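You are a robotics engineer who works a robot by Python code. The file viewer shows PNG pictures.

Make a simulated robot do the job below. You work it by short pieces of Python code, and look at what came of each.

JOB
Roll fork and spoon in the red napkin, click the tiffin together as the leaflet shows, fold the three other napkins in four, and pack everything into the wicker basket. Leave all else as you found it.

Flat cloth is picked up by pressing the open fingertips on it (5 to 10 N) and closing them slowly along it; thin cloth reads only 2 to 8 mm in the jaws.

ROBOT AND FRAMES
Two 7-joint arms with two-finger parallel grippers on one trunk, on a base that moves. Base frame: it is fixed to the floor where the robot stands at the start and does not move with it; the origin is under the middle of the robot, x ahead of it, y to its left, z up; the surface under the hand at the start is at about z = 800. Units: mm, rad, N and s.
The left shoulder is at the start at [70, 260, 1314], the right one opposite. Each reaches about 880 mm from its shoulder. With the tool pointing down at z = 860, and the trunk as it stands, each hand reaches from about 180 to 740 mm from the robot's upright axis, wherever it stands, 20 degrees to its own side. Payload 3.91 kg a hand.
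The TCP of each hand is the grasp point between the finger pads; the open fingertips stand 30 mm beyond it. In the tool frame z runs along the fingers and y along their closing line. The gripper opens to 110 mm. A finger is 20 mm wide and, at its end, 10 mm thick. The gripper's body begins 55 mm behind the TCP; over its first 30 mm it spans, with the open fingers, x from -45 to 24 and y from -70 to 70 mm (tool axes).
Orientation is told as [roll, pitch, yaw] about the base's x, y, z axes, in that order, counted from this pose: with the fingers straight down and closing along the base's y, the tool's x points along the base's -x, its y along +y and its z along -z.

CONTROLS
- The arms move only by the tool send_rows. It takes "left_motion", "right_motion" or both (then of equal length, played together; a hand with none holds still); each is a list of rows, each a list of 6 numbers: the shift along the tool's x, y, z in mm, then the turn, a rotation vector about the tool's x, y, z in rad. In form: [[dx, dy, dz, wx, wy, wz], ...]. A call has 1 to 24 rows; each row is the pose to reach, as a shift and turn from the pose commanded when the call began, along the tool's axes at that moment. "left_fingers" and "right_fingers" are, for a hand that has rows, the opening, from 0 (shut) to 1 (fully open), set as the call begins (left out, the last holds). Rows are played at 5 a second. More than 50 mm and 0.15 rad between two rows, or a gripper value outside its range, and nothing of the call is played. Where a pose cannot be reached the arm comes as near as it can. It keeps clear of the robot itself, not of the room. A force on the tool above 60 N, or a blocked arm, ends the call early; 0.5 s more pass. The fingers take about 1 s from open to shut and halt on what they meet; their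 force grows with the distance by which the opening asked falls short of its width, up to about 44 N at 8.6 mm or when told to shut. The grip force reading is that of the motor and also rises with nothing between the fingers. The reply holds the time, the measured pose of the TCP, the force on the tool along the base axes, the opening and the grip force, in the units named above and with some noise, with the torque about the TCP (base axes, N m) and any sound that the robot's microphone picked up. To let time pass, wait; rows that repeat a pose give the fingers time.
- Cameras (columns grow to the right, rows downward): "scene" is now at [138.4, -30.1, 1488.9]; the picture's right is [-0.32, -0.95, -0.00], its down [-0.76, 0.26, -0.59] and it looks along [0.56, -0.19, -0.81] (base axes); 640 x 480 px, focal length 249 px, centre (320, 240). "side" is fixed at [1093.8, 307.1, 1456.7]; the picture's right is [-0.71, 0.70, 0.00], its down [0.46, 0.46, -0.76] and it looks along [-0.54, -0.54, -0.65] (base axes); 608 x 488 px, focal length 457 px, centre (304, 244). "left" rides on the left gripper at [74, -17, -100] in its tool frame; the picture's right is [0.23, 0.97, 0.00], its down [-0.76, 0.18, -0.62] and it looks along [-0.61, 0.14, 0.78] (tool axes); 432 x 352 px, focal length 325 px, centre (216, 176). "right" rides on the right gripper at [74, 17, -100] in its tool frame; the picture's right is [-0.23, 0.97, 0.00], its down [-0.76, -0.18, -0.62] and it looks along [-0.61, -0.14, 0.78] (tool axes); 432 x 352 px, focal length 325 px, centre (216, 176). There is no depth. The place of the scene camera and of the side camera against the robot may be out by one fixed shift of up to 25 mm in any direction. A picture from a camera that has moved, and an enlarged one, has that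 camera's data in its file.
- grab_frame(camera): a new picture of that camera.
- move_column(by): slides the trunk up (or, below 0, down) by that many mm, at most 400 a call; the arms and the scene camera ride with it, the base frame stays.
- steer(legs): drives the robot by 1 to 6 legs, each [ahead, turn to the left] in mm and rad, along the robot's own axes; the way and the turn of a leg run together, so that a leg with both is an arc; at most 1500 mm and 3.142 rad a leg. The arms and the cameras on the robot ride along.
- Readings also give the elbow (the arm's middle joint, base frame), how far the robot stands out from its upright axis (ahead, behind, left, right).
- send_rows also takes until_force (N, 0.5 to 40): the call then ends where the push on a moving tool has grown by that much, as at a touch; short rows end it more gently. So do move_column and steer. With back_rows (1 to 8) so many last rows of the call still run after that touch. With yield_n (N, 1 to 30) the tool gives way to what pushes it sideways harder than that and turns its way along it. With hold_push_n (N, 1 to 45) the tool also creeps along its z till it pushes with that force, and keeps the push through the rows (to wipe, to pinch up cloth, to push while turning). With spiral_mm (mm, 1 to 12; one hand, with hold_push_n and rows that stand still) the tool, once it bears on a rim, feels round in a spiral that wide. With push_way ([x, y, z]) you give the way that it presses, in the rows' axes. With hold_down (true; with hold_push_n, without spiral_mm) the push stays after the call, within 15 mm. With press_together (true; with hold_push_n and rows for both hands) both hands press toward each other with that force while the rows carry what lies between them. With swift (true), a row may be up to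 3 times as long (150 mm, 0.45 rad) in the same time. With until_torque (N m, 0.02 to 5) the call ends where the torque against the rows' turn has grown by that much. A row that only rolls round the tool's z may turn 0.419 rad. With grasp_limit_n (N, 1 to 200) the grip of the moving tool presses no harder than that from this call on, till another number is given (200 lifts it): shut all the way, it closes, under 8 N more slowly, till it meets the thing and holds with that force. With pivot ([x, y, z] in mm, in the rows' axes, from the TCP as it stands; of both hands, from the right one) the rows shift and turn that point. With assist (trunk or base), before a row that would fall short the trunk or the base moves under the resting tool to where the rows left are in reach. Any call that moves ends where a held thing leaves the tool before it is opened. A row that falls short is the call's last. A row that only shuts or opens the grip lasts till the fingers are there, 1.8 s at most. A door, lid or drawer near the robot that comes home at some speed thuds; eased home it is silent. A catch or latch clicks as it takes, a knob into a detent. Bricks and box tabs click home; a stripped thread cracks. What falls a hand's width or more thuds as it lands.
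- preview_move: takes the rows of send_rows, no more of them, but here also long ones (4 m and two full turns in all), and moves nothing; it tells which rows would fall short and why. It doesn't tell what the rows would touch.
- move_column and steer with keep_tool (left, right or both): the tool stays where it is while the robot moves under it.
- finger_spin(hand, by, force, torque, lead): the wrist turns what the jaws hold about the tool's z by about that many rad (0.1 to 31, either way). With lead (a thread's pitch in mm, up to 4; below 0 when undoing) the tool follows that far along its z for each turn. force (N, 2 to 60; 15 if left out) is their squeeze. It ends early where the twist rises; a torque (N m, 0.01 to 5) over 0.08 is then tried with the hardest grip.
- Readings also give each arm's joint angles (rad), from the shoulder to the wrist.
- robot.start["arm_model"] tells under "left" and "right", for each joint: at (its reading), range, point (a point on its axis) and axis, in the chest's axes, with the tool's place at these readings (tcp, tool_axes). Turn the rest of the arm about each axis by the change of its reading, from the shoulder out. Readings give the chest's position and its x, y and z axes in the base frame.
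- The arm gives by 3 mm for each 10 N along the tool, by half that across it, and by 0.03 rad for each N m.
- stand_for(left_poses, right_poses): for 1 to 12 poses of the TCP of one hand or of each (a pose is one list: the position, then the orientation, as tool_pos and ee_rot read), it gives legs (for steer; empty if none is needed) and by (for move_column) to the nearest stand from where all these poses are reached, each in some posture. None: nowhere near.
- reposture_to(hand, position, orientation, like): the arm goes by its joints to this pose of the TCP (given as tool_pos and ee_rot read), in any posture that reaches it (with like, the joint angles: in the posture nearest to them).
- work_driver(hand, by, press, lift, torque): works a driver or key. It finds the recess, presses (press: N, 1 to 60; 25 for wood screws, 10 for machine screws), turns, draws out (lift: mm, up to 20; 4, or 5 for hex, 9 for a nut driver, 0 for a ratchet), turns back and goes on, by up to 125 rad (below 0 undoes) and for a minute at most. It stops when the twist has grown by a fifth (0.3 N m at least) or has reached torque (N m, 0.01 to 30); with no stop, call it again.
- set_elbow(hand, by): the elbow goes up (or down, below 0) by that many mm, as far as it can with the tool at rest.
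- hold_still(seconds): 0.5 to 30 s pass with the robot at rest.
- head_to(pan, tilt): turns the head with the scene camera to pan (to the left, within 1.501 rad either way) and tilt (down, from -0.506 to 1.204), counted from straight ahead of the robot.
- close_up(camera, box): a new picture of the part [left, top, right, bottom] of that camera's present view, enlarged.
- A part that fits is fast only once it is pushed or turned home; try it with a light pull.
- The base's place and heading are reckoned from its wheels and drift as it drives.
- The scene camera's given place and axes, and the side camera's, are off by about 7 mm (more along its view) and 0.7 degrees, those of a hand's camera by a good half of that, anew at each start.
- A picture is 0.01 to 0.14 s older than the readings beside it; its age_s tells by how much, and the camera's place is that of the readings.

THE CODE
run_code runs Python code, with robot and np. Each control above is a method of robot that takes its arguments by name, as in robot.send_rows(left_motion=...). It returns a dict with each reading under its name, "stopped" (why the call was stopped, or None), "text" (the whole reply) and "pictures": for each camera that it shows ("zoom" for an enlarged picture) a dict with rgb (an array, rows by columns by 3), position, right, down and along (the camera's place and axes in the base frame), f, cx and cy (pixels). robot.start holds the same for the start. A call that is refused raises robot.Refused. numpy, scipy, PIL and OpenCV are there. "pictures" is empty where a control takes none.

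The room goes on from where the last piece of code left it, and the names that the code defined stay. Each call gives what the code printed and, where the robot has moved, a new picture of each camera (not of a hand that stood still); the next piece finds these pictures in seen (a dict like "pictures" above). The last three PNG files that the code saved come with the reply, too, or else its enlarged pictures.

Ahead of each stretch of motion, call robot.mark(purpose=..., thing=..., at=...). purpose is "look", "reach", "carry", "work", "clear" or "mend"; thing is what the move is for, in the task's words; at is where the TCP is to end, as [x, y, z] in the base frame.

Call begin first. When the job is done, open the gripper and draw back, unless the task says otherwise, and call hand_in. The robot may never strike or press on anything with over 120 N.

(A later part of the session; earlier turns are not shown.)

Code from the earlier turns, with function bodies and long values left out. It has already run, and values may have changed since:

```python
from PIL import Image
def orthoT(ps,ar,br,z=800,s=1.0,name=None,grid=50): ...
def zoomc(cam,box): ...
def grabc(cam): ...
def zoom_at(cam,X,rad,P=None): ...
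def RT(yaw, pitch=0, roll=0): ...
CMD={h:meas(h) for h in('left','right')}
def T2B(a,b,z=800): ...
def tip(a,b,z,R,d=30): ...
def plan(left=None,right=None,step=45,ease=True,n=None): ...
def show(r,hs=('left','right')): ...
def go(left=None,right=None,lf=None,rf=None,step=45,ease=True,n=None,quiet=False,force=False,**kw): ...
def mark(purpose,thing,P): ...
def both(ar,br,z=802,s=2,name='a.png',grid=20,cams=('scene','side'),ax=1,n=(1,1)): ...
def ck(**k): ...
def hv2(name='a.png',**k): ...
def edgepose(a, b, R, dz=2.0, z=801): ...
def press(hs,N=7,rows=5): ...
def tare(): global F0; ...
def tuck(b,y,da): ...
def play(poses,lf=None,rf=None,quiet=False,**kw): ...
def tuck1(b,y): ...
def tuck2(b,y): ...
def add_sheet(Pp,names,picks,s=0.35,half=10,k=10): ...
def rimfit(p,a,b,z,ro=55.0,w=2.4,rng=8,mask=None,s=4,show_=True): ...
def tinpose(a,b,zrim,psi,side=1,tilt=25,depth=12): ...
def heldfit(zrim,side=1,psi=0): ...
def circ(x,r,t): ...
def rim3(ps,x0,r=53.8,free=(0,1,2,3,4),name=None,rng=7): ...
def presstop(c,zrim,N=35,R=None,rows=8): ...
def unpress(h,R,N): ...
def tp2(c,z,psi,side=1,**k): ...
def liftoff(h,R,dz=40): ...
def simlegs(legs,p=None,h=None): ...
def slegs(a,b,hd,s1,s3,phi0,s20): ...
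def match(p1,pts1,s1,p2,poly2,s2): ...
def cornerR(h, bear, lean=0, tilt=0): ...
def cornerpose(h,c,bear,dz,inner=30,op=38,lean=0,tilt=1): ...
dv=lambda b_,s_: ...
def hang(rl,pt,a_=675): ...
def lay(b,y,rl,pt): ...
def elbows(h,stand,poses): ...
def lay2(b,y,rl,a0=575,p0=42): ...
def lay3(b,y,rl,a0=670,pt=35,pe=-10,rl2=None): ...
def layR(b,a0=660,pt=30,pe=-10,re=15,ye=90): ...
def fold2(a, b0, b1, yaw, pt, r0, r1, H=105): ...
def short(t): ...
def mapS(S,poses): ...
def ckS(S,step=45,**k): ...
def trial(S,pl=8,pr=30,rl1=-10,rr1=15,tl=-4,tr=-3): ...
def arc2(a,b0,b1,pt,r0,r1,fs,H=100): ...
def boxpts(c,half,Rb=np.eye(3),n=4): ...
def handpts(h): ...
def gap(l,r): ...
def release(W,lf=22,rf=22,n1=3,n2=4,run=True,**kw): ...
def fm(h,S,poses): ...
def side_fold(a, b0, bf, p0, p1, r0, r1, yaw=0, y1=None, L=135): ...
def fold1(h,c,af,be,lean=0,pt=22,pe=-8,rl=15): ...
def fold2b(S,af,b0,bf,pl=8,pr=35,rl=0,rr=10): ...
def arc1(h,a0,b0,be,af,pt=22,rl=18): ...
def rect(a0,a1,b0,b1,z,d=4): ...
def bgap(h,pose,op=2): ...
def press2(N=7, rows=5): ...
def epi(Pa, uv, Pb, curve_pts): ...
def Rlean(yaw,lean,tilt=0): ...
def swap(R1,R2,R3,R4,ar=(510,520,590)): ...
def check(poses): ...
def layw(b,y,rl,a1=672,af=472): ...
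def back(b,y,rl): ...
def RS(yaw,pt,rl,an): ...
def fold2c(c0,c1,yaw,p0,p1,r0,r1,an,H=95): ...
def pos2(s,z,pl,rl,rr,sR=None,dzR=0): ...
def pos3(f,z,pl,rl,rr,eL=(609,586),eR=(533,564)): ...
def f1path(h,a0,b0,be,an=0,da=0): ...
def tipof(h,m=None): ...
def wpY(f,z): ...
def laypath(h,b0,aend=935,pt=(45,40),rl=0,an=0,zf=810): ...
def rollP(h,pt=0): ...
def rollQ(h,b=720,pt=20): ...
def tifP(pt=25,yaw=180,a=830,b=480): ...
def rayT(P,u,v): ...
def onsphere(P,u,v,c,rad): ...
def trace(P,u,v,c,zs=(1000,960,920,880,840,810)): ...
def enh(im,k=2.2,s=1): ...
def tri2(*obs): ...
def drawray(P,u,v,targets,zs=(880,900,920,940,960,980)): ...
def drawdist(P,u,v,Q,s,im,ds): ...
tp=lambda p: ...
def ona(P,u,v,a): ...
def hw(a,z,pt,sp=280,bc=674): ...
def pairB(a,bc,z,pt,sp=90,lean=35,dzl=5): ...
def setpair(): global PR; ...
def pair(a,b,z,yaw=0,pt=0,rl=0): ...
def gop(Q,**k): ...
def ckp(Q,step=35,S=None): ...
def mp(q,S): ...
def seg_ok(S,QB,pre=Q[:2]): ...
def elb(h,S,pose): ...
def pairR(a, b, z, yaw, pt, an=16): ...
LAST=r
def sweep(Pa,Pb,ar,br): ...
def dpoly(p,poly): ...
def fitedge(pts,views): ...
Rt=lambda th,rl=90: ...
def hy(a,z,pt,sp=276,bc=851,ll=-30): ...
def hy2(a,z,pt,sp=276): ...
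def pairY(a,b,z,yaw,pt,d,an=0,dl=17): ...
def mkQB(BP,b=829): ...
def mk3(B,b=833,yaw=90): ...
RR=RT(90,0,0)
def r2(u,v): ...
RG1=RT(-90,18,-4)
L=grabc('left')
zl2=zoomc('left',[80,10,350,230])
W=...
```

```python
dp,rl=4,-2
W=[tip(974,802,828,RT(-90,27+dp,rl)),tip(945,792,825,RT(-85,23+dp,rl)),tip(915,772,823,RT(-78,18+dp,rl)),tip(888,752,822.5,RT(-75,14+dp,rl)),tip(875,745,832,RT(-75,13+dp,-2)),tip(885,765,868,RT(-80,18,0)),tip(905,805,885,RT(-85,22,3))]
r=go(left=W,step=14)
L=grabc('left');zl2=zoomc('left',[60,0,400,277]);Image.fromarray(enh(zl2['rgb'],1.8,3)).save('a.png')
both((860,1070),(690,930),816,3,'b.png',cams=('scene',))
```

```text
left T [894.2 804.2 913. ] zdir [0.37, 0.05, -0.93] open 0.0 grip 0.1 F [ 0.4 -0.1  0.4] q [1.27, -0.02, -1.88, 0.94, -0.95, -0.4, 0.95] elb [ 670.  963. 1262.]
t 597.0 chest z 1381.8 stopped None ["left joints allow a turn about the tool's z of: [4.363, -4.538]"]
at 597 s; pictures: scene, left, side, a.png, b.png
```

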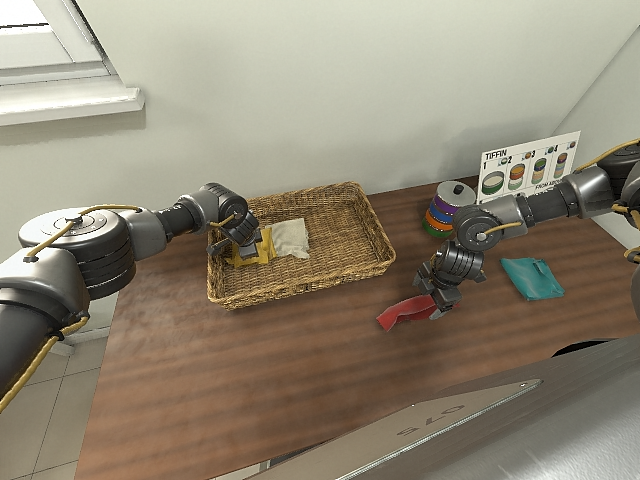

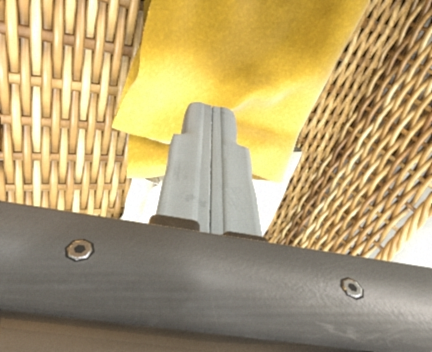

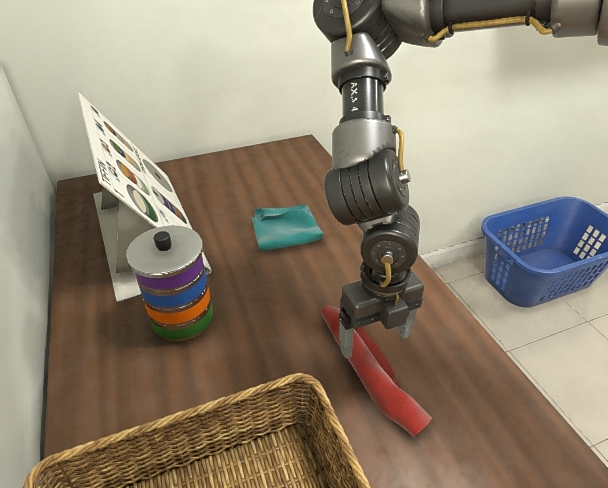

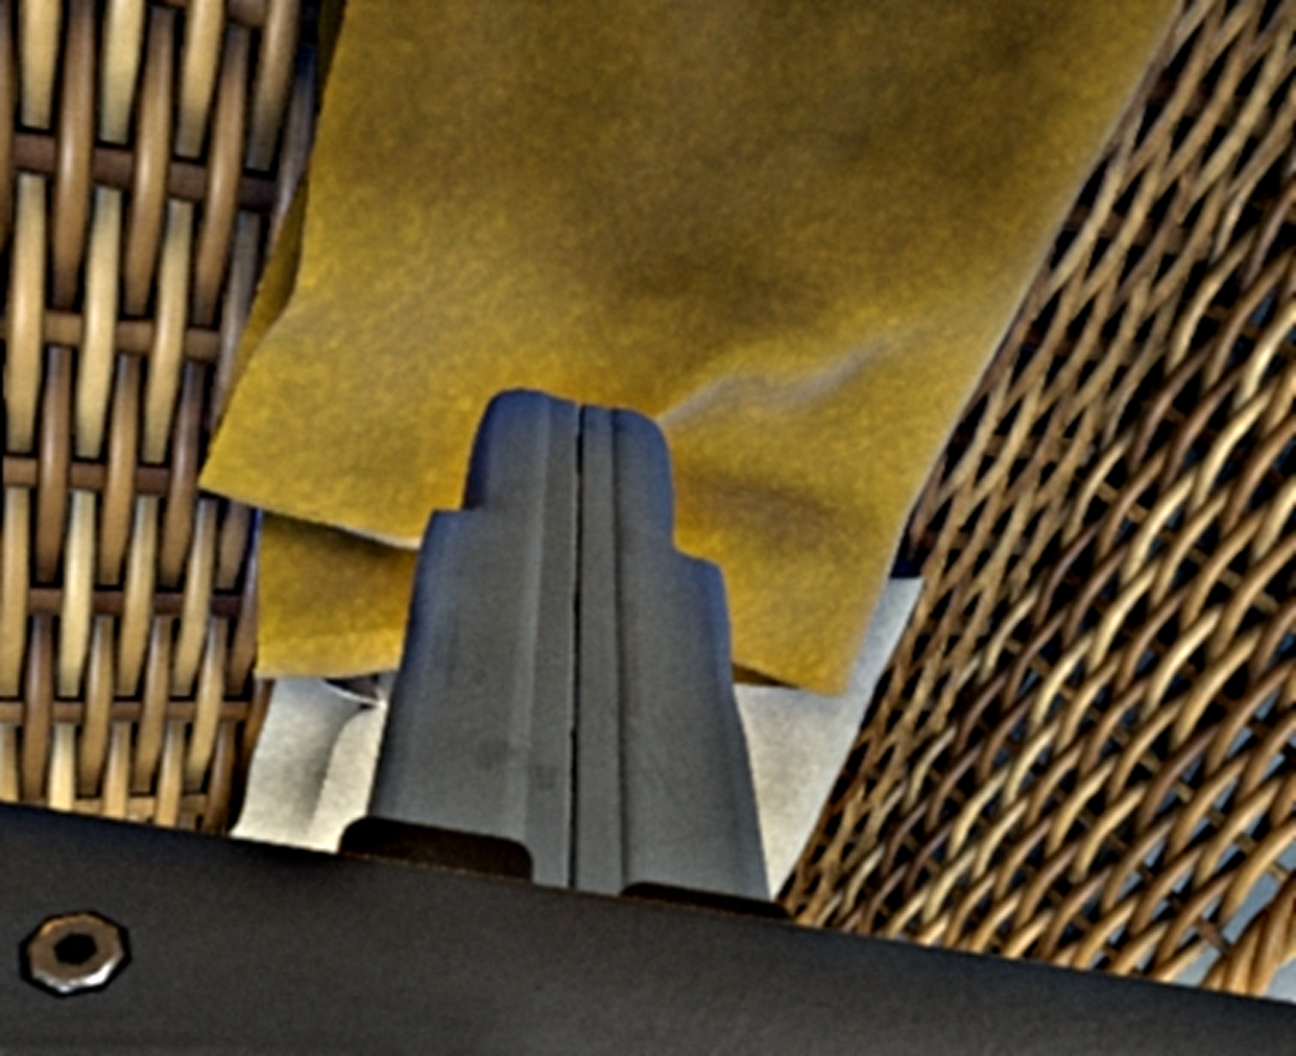

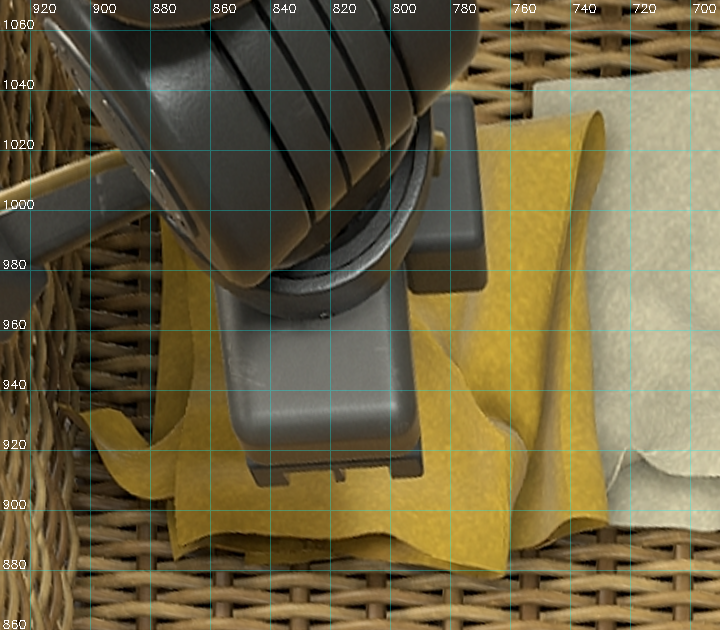

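```python
zs=zoom_at('scene',T2B(915,880,820),45);Image.fromarray(enh(zs['rgb'],1.8,2)).save('a.png')
for rl in(15,22,30):
    W=[tip(935,850,875,RT(-90,26,rl*0.6)),tip(955,886,845,RT(-90,30,rl)),tip(953,887,819,RT(-90,30,rl)),tip(915,884,818,RT(-90,26,rl)),tip(882,876,819,RT(-90,22,rl)),tip(872,865,850,RT(-90,20,rl)),tip(860,850,930,RT(-90,18,rl*0.5))]
    print(rl,short(check(plan(left=W,step=18))),[bgap('left',w,2) for w in W])
```

```text
15 OK [50, 8, 2, 5, 13, 31, 62]
22 OK [50, 8, 2, 5, 14, 28, 62]
30 OK [50, 8, 2, 6, 14, 25, 62]
at 597 s; pictures: scene, side, a.png
```

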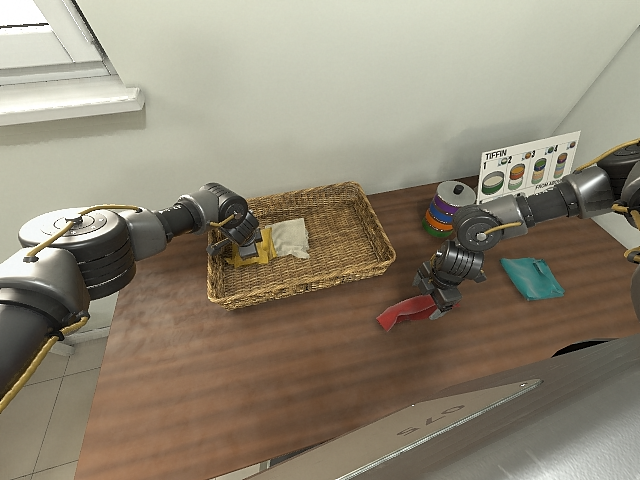

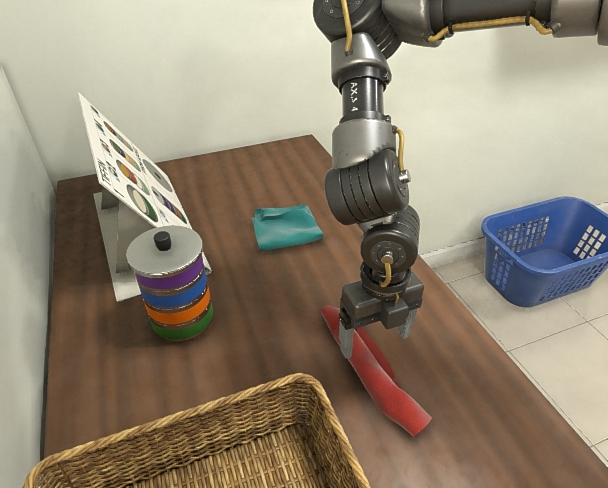

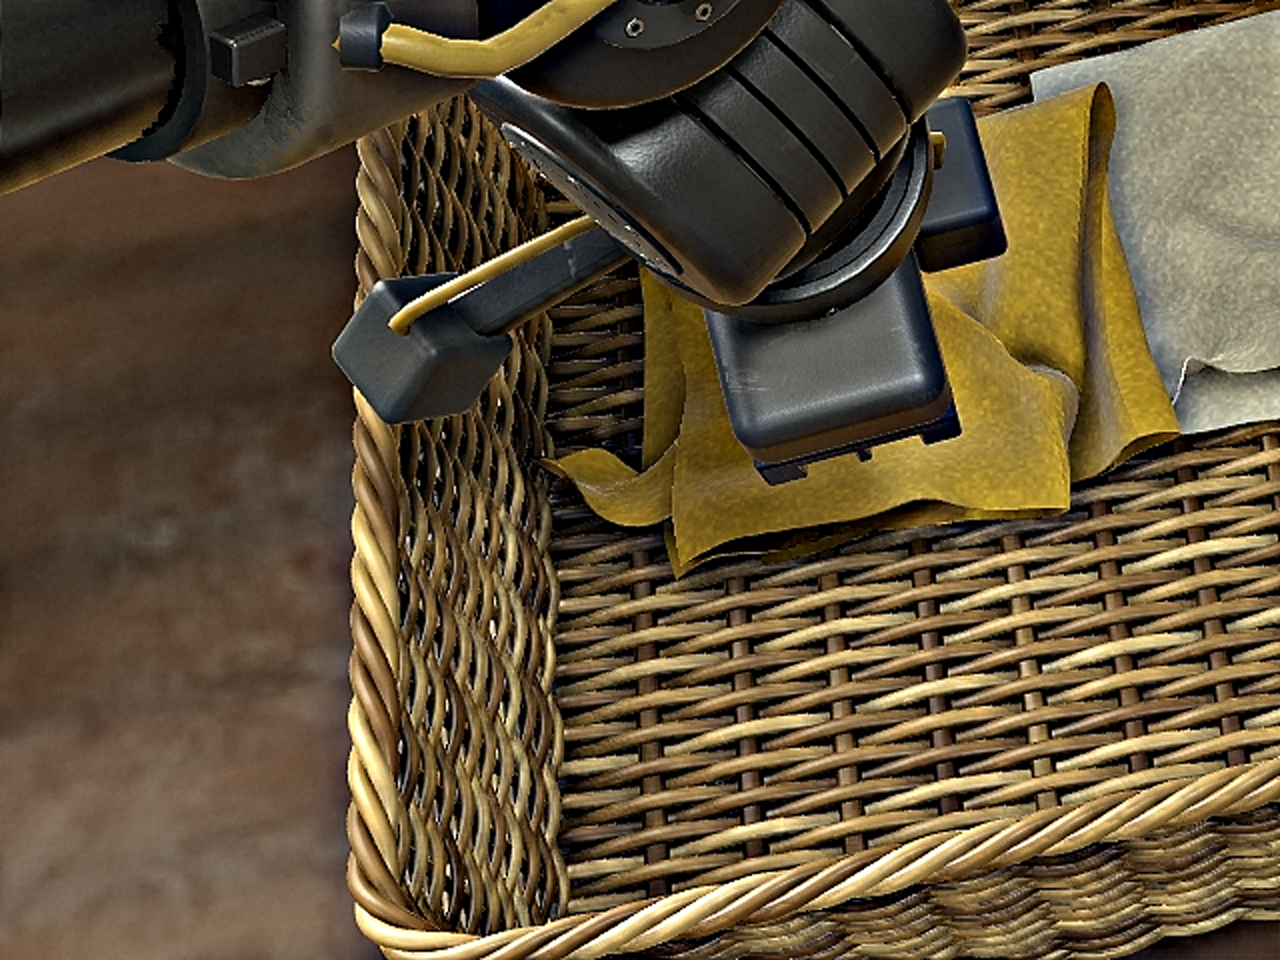

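```python
rl=18
W=[tip(935,850,875,RT(-90,26,rl*0.6)),tip(953,886,845,RT(-90,30,rl)),tip(952,888,819,RT(-90,30,rl)),tip(915,886,817.5,RT(-90,26,rl)),tip(884,879,818,RT(-90,22,rl)),tip(872,872,830,RT(-90,20,rl)),tip(868,868,870,RT(-90,20,rl))]
mark('mend','yellow napkin',W[4][0])
r=go(left=W,step=18)
zl2=zoomc('left',[60,0,400,277]);Image.fromarray(enh(zl2['rgb'],1.8,3)).save('a.png')
```

```text
left T [857.6 859.9 897. ] zdir [0.34, 0.29, -0.89] open 0.0 grip 0.1 F [0.8 0.3 0.8] q [1.26, -0.03, -1.97, 1.0, -1.15, -0.52, 0.96] elb [ 668.  962. 1255.]
t 600.5 chest z 1380.9 stopped None ["left joints allow a turn about the tool's z of: [4.363, -5.061]"]
at 601 s; pictures: scene, left, side, a.png
```

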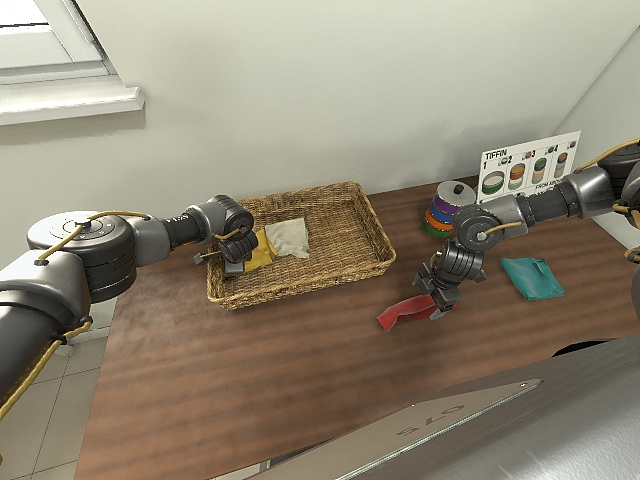

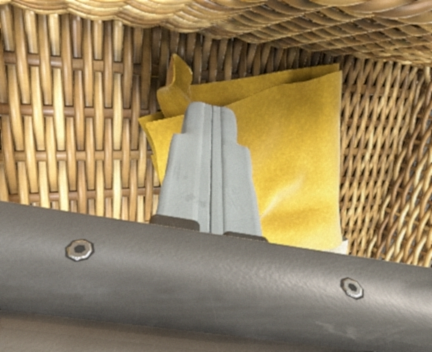

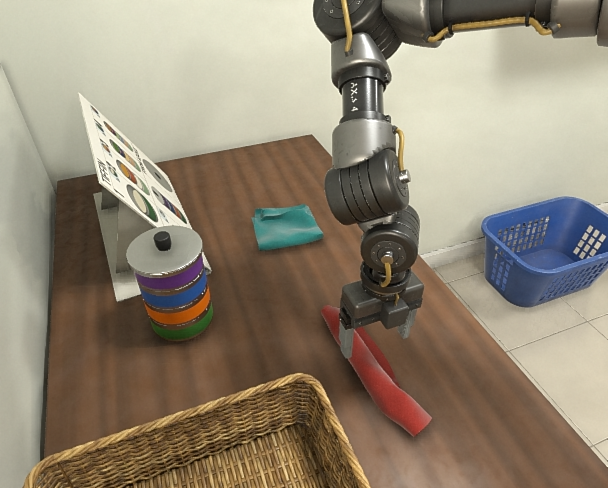

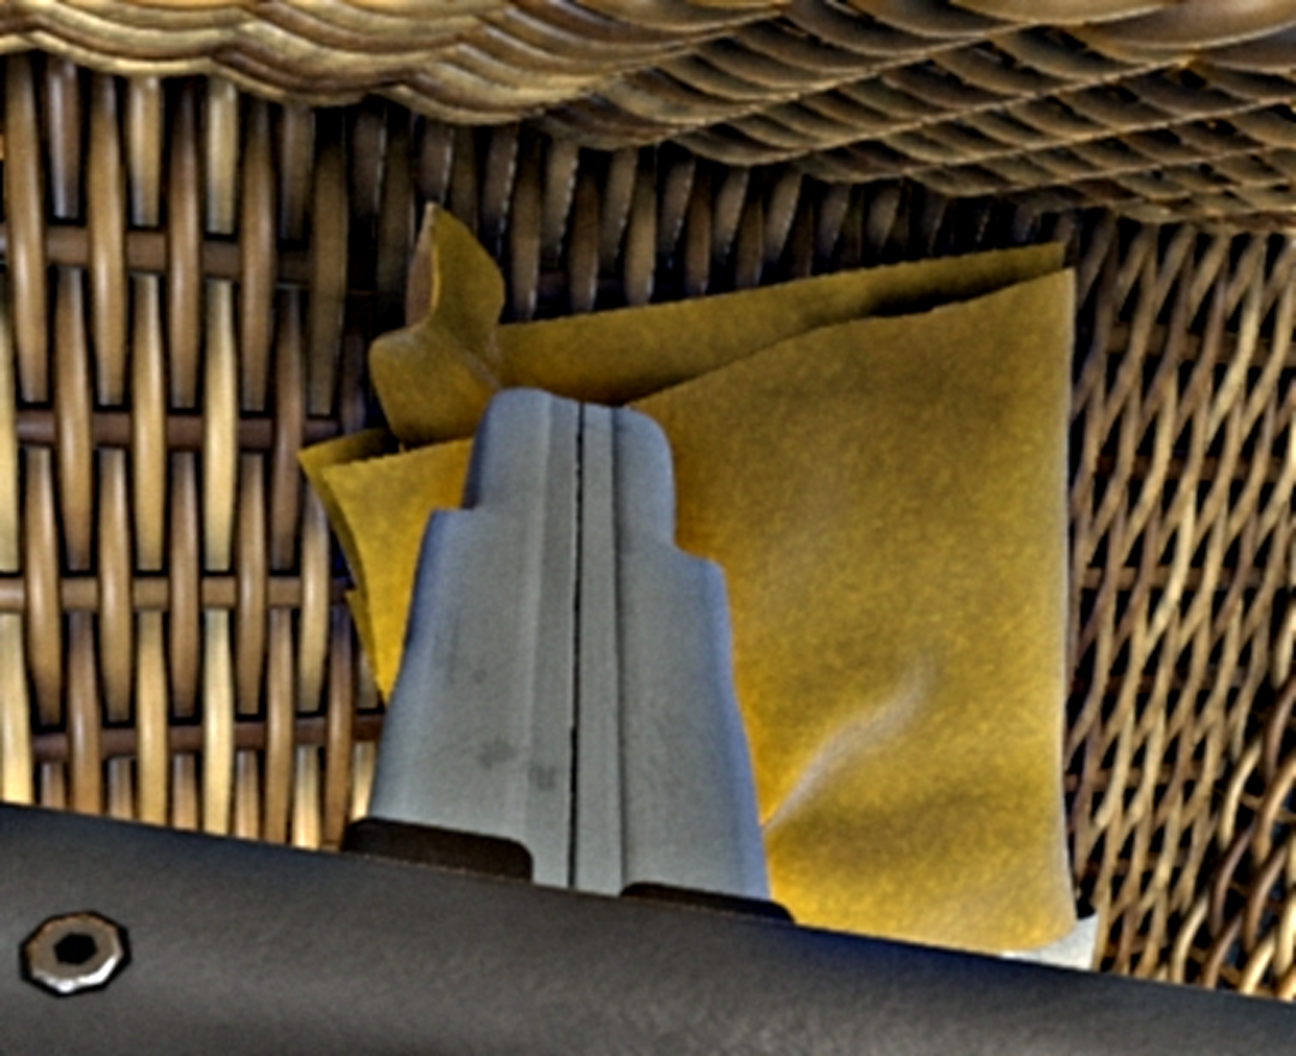

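```python
W=[tip(855,865,945,RT(-90,20,12)),tip(770,900,985,RT(-70,20,5)),tip(640,950,985,RT(-45,20,0))]
print(ck(left=W),[bgap('left',w,2) for w in W])
mark('clear','yellow napkin',W[-1][0])
r=go(left=W,lf=40,grasp_limit_n=200)
both((740,1090),(560,930),816,3,'b.png',cams=('scene',))
zs=zoom_at('scene',T2B(940,760,820),130);Image.fromarray(zs['rgb']).resize((1280,960)).save('a.png')
```

```text
every row is in reach [56, 73, 114]
left T [ 629.6  950.3 1013.3] zdir [0.34, -0.01, -0.94] open 40.0 grip 0.1 F [0.2 0.1 0.4] q [1.56, 0.46, -2.16, 2.4, -1.24, -0.77, 2.61] elb [ 649. 1143. 1362.]
t 602.8 chest z 1382.0 stopped None ["left joints allow a turn about the tool's z of: [5.585, -0.349]"]
at 603 s; pictures: scene, left, side, b.png, a.png
```

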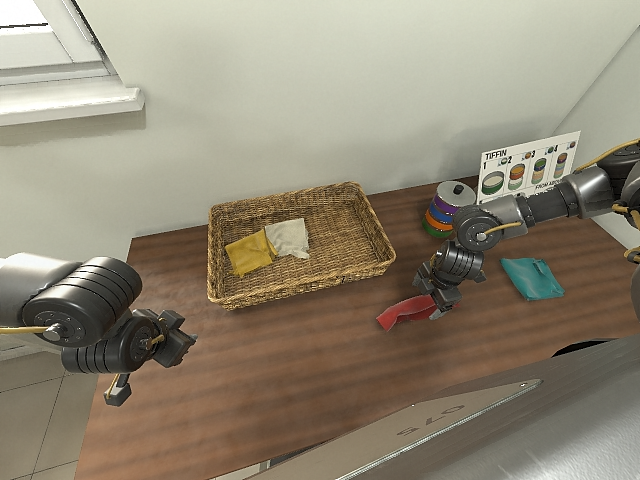

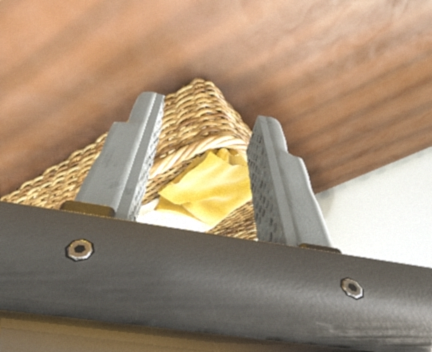

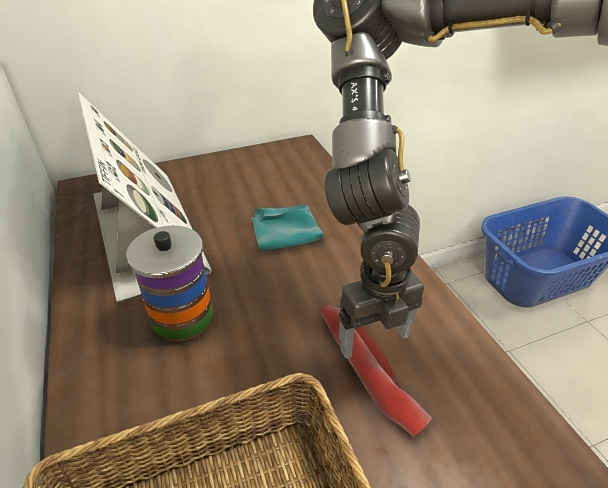

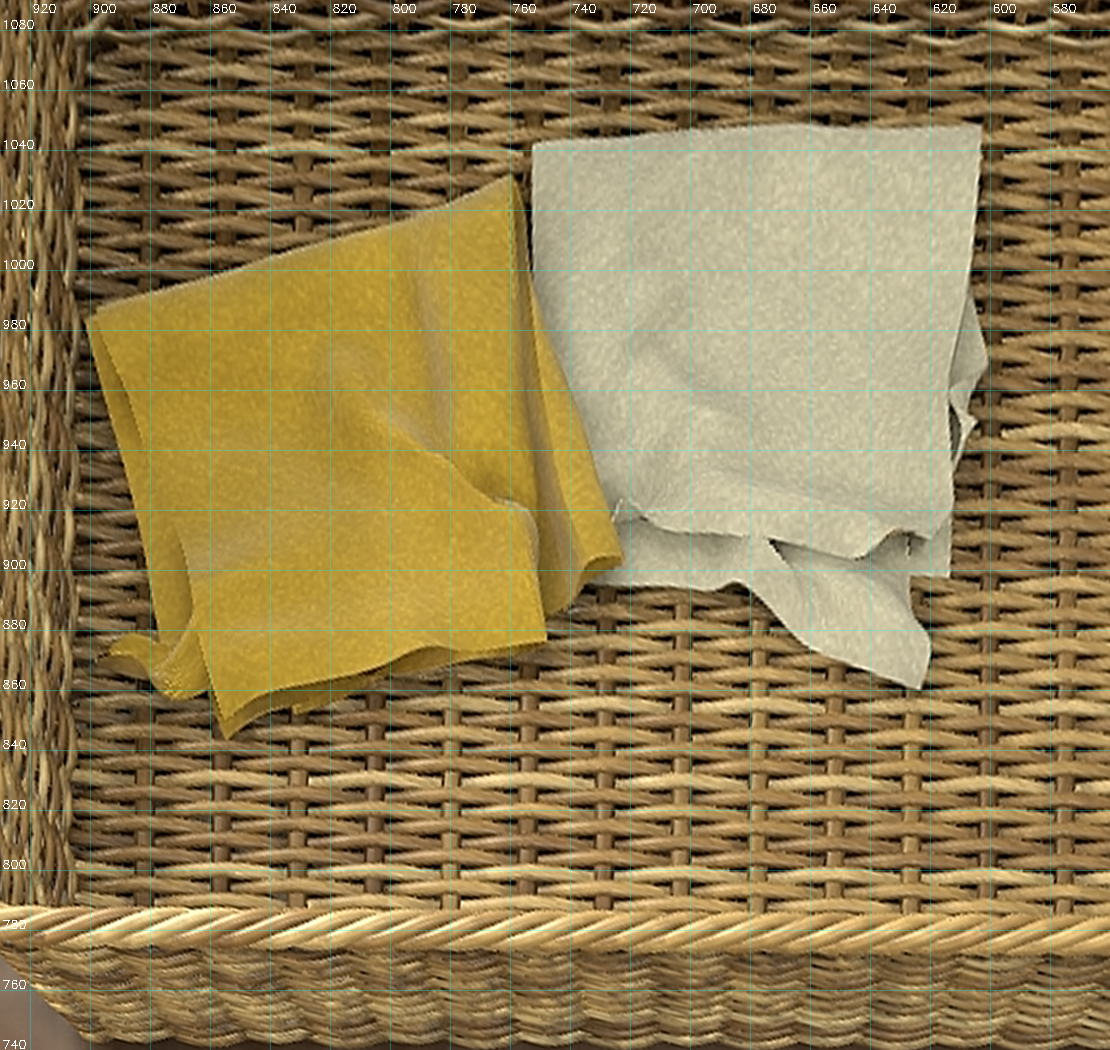

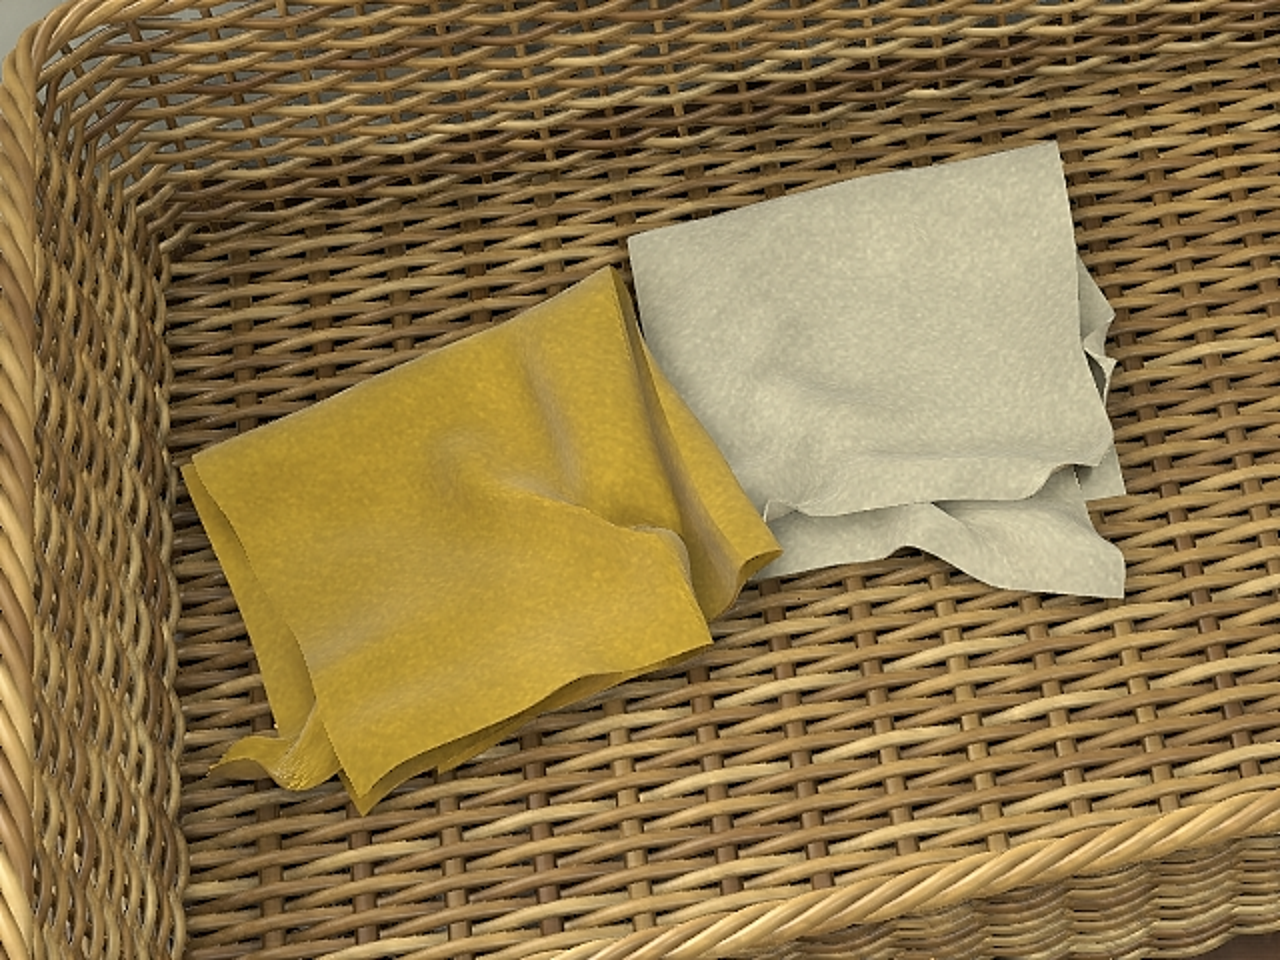

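```python
mark('reach','red napkin roll',(619,348,831))
r=go(right=[tip(619,348,835,RR),tip(619,348,801.5,RR)],step=18,quiet=True)
show(r,['right'])
r=play({'right':[CMD['right']]*3},rf=0,grasp_limit_n=20)
R_=grabc('right');Image.fromarray(R_['rgb']).resize((864,704)).save('a.png')
```

```text
right T [618.7 348.1 831.8] zdir [-0.0, 0.0, -1.0] open 91.6 grip 0.0 F [-0.3  0.3 -0.2] q [1.12, 0.95, -2.13, 1.85, -0.7, -0.47, 0.83] elb [ 582.  179. 1263.]
t 604.2 chest z 1382.0 stopped None ["right joints allow a turn about the tool's z of: [2.269, -3.84]"]
right T [618.4 347.9 832.1] zdir [-0.01, 0.0, -1.0] open 8.4 grip 18.6 F [0.5 0.3 2.3] q [1.14, 0.95, -2.16, 1.85, -0.69, -0.46, 0.84] elb [ 586.  179. 1266.]
t 609.1 chest z 1381.6 stopped None ["right joints allow a turn about the tool's z of: [2.269, -3.84]"]
at 609 s; pictures: scene, right, side, a.png
```

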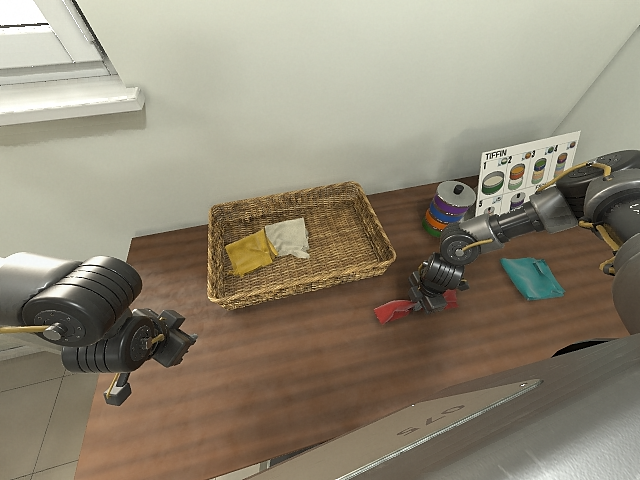

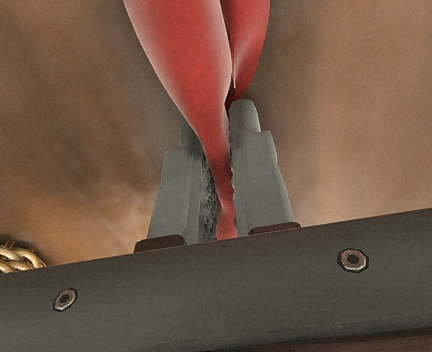

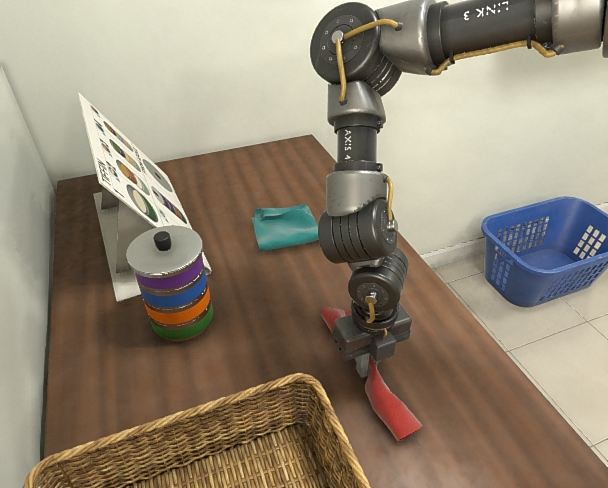

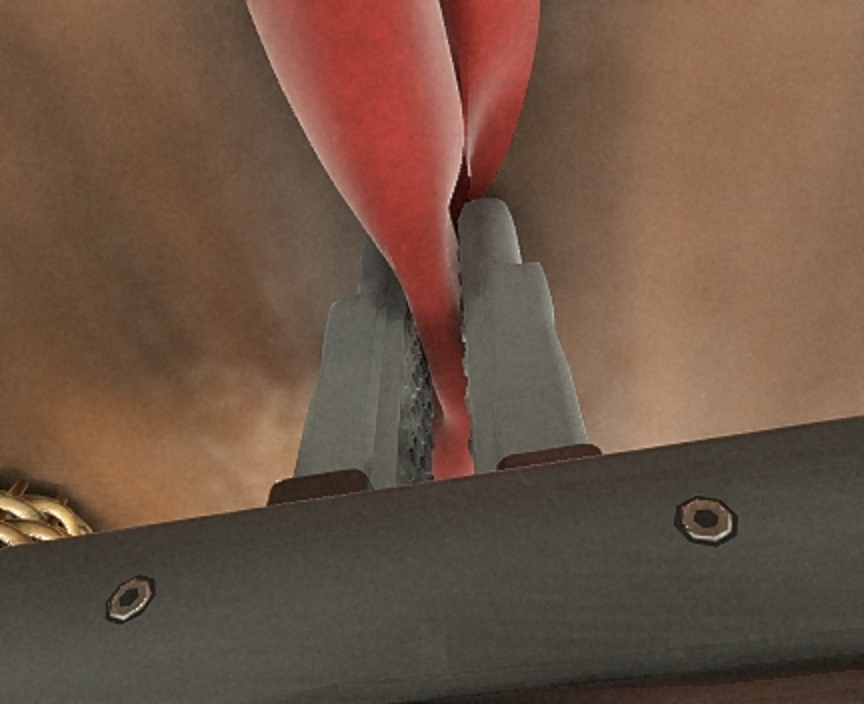

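```python
mark('carry','red napkin roll',(619,348,876))
r=go(right=[tip(619,348,846,RR)],step=14)
print(r['right_ft_torque'])
zs=zoom_at('scene',T2B(610,345,835),140);zd=zoom_at('side',T2B(610,345,835),140)
Image.fromarray(np.hstack([zs['rgb'],zd['rgb'][:480]])).resize((1872,720)).save('a.png')
```

```text
right T [619.2 347.7 875.8] zdir [-0.01, 0.0, -1.0] open 8.0 grip 16.8 F [-0.3  0.3 -1.2] q [1.23, 1.01, -2.14, 1.97, -0.81, -0.47, 0.91] elb [ 580.  165. 1292.]
t 610.4 chest z 1381.6 stopped None ["right joints allow a turn about the tool's z of: [2.094, -4.014]"]
[-0.09, -0.01, 0.0]
at 611 s; pictures: scene, right, side, a.png
```

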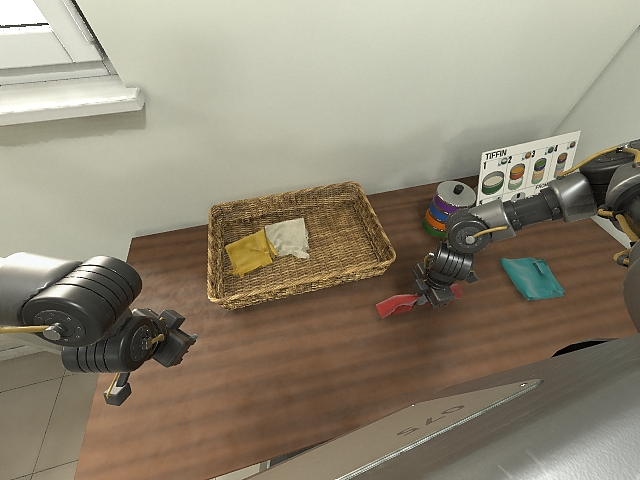

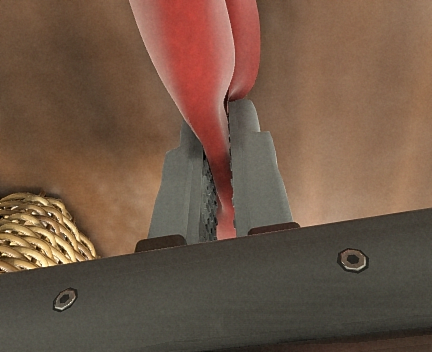

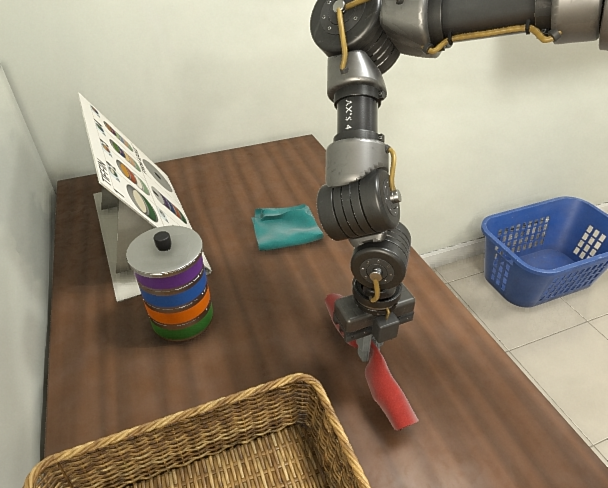

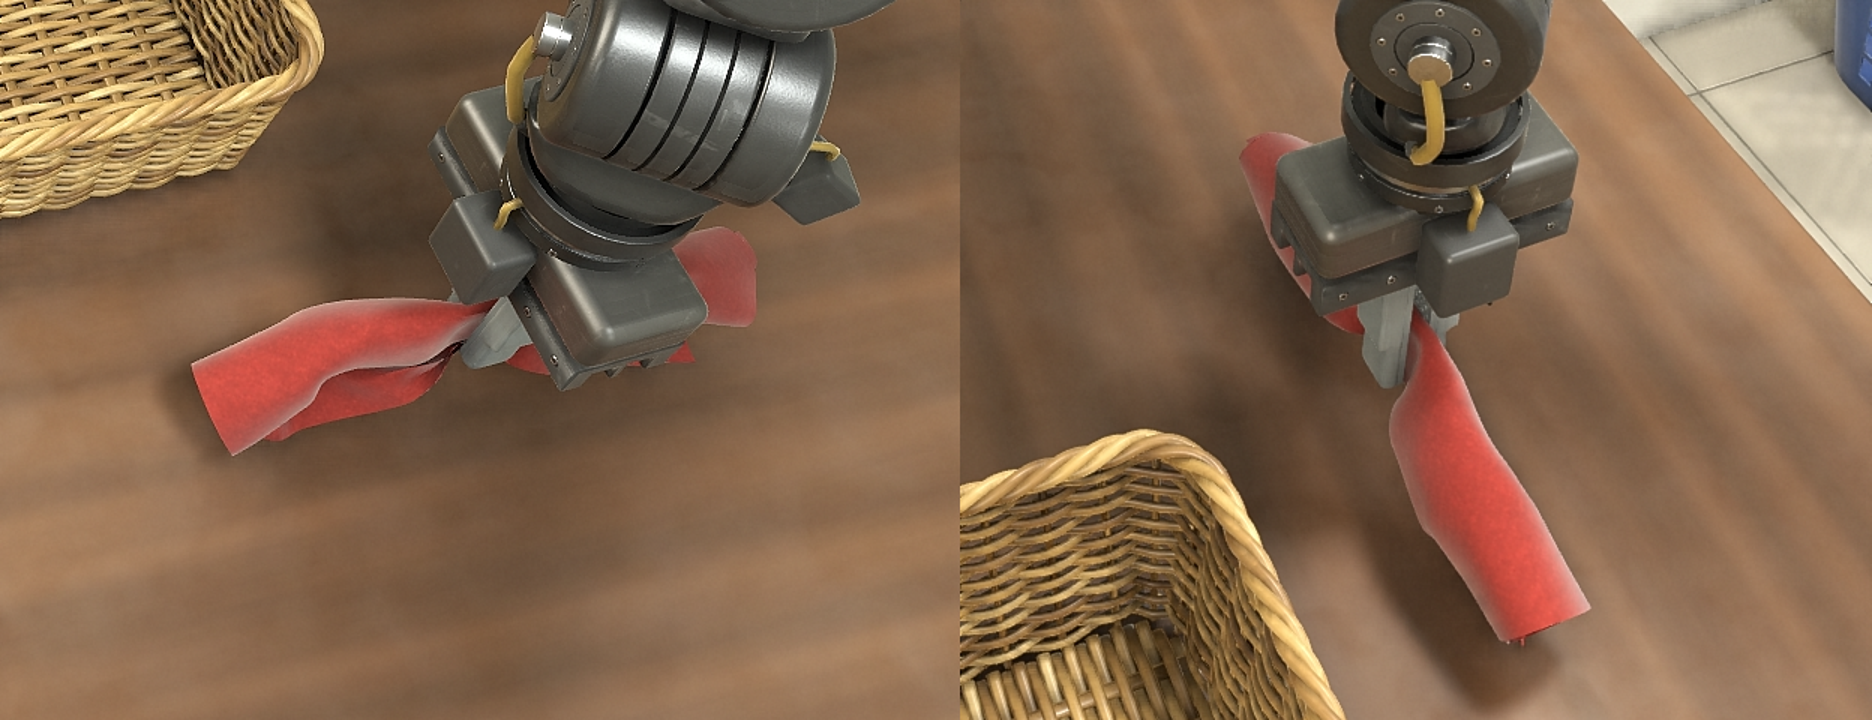

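```python
sx=1872/(640+608);sy=1.5
def sd(u,v): return (zd,(u-640*sx)/sx,v/sy)
def sc_(u,v): return (zs,u/sx,v/sy)
print(tri2(sc_(193,365),sd(1502,640)),tri2(sc_(233,455),sd(1590,608)),tri2(sc_(300,310),sd(1420,520)))
print(tri2(sc_(725,228),sd(1245,145)))
for z in(835,850): print([ (lambda o,d:(o+(z-o[2])/d[2]*d).round())(*rayT(*sc_(u,v))) for u,v in((755,322),(695,362),(272,440),(420,398))])
for yw,pt in((82,0),(82,-8),(82,8)):
    Rp=RT(yw,pt,0)
    W=[tip(625,360,900,RR),tip(670,470,965,RT(88,pt/3,0)),tip(780,640,970,RT(85,pt,0)),tip(826,705,930,Rp),tip(828,708,860,Rp),tip(830,708,813,Rp)]
    print(yw,pt,short(check(plan(right=W,step=30))),[bgap('right',w,56) for w in W])
```

```text
(array([641.1, 471.1, 836.2]), [0.6, 0.6]) (array([599.9, 468.9, 830.1]), [0.4, 0.4]) (array([649.5, 418.4, 846.4]), [0.3, 0.3])
(array([634.3, 212.6, 854.5]), [0.7, 0.7])
[array([595., 213., 835.]), array([585., 251., 835.]), array([601., 451., 835.]), array([601., 379., 835.])]
[array([591., 224., 850.]), array([581., 260., 850.]), array([596., 456., 850.]), array([597., 386., 850.])]
82 0 OK [63, 60, 60, 50, 35, 14]
82 -8 r:22 joint 3 at its end (1 is at  11.0 [63, 58, 66, 53, 37, 28]
82 8 OK [63, 62, 55, 48, 25, 1]
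at 611 s; pictures: scene, side
```

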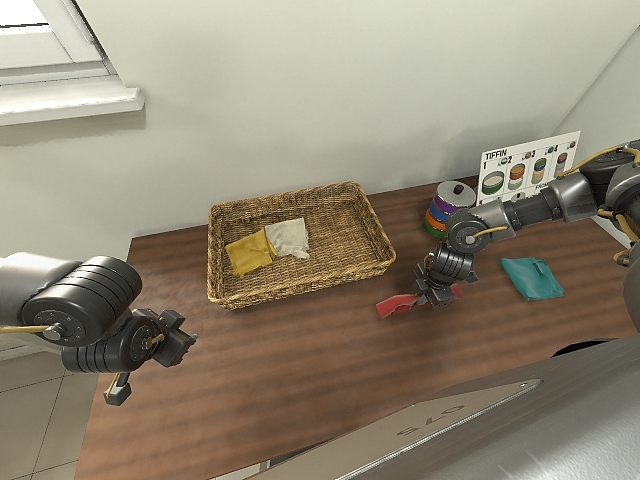

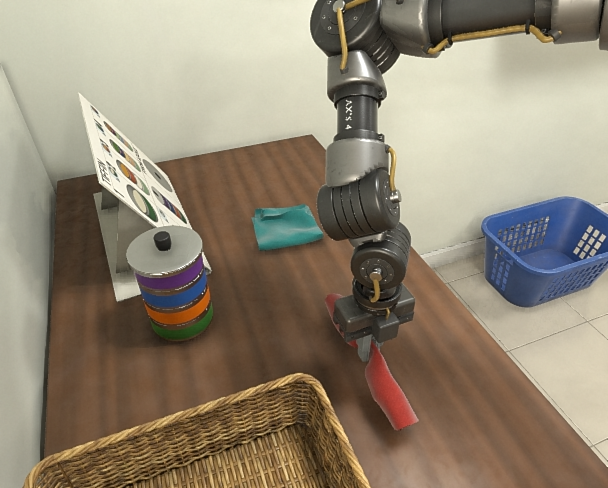

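```python
Rp=RT(91,-3,0)
W=[tip(623,355,900,RR),tip(660,450,965,RT(90,0,0)),tip(770,630,972,RT(90,-1,0)),tip(818,703,930,Rp),tip(821,708,860,Rp),tip(824,708,822,Rp)]
t=short(check(plan(right=W+[tip(825,708,808,Rp)],step=30)));print(t,[bgap('right',w,56) for w in W+[tip(825,708,809,Rp)]])
if t=='OK':
    mark('carry','red napkin roll',(826,708,840))
    r=go(right=W,step=30)
    zs=zoom_at('scene',T2B(840,710,830),150);Image.fromarray(zs['rgb']).resize((1280,960)).save('a.png')
```

```text
OK [66, 64, 63, 45, 30, 17, 15]
right T [825.5 708.3 851.2] zdir [-0.05, -0.0, -1.0] open 8.0 grip 16.6 F [-0.3  0.3 -0.6] q [1.21, -0.2, -2.16, 0.6, -1.01, 0.23, 1.01] elb [ 679.  579. 1238.]
t 615.3 chest z 1382.7 stopped None ["right joints allow a turn about the tool's z of: [2.618, -4.363]"]
at 615 s; pictures: scene, right, side, a.png
```

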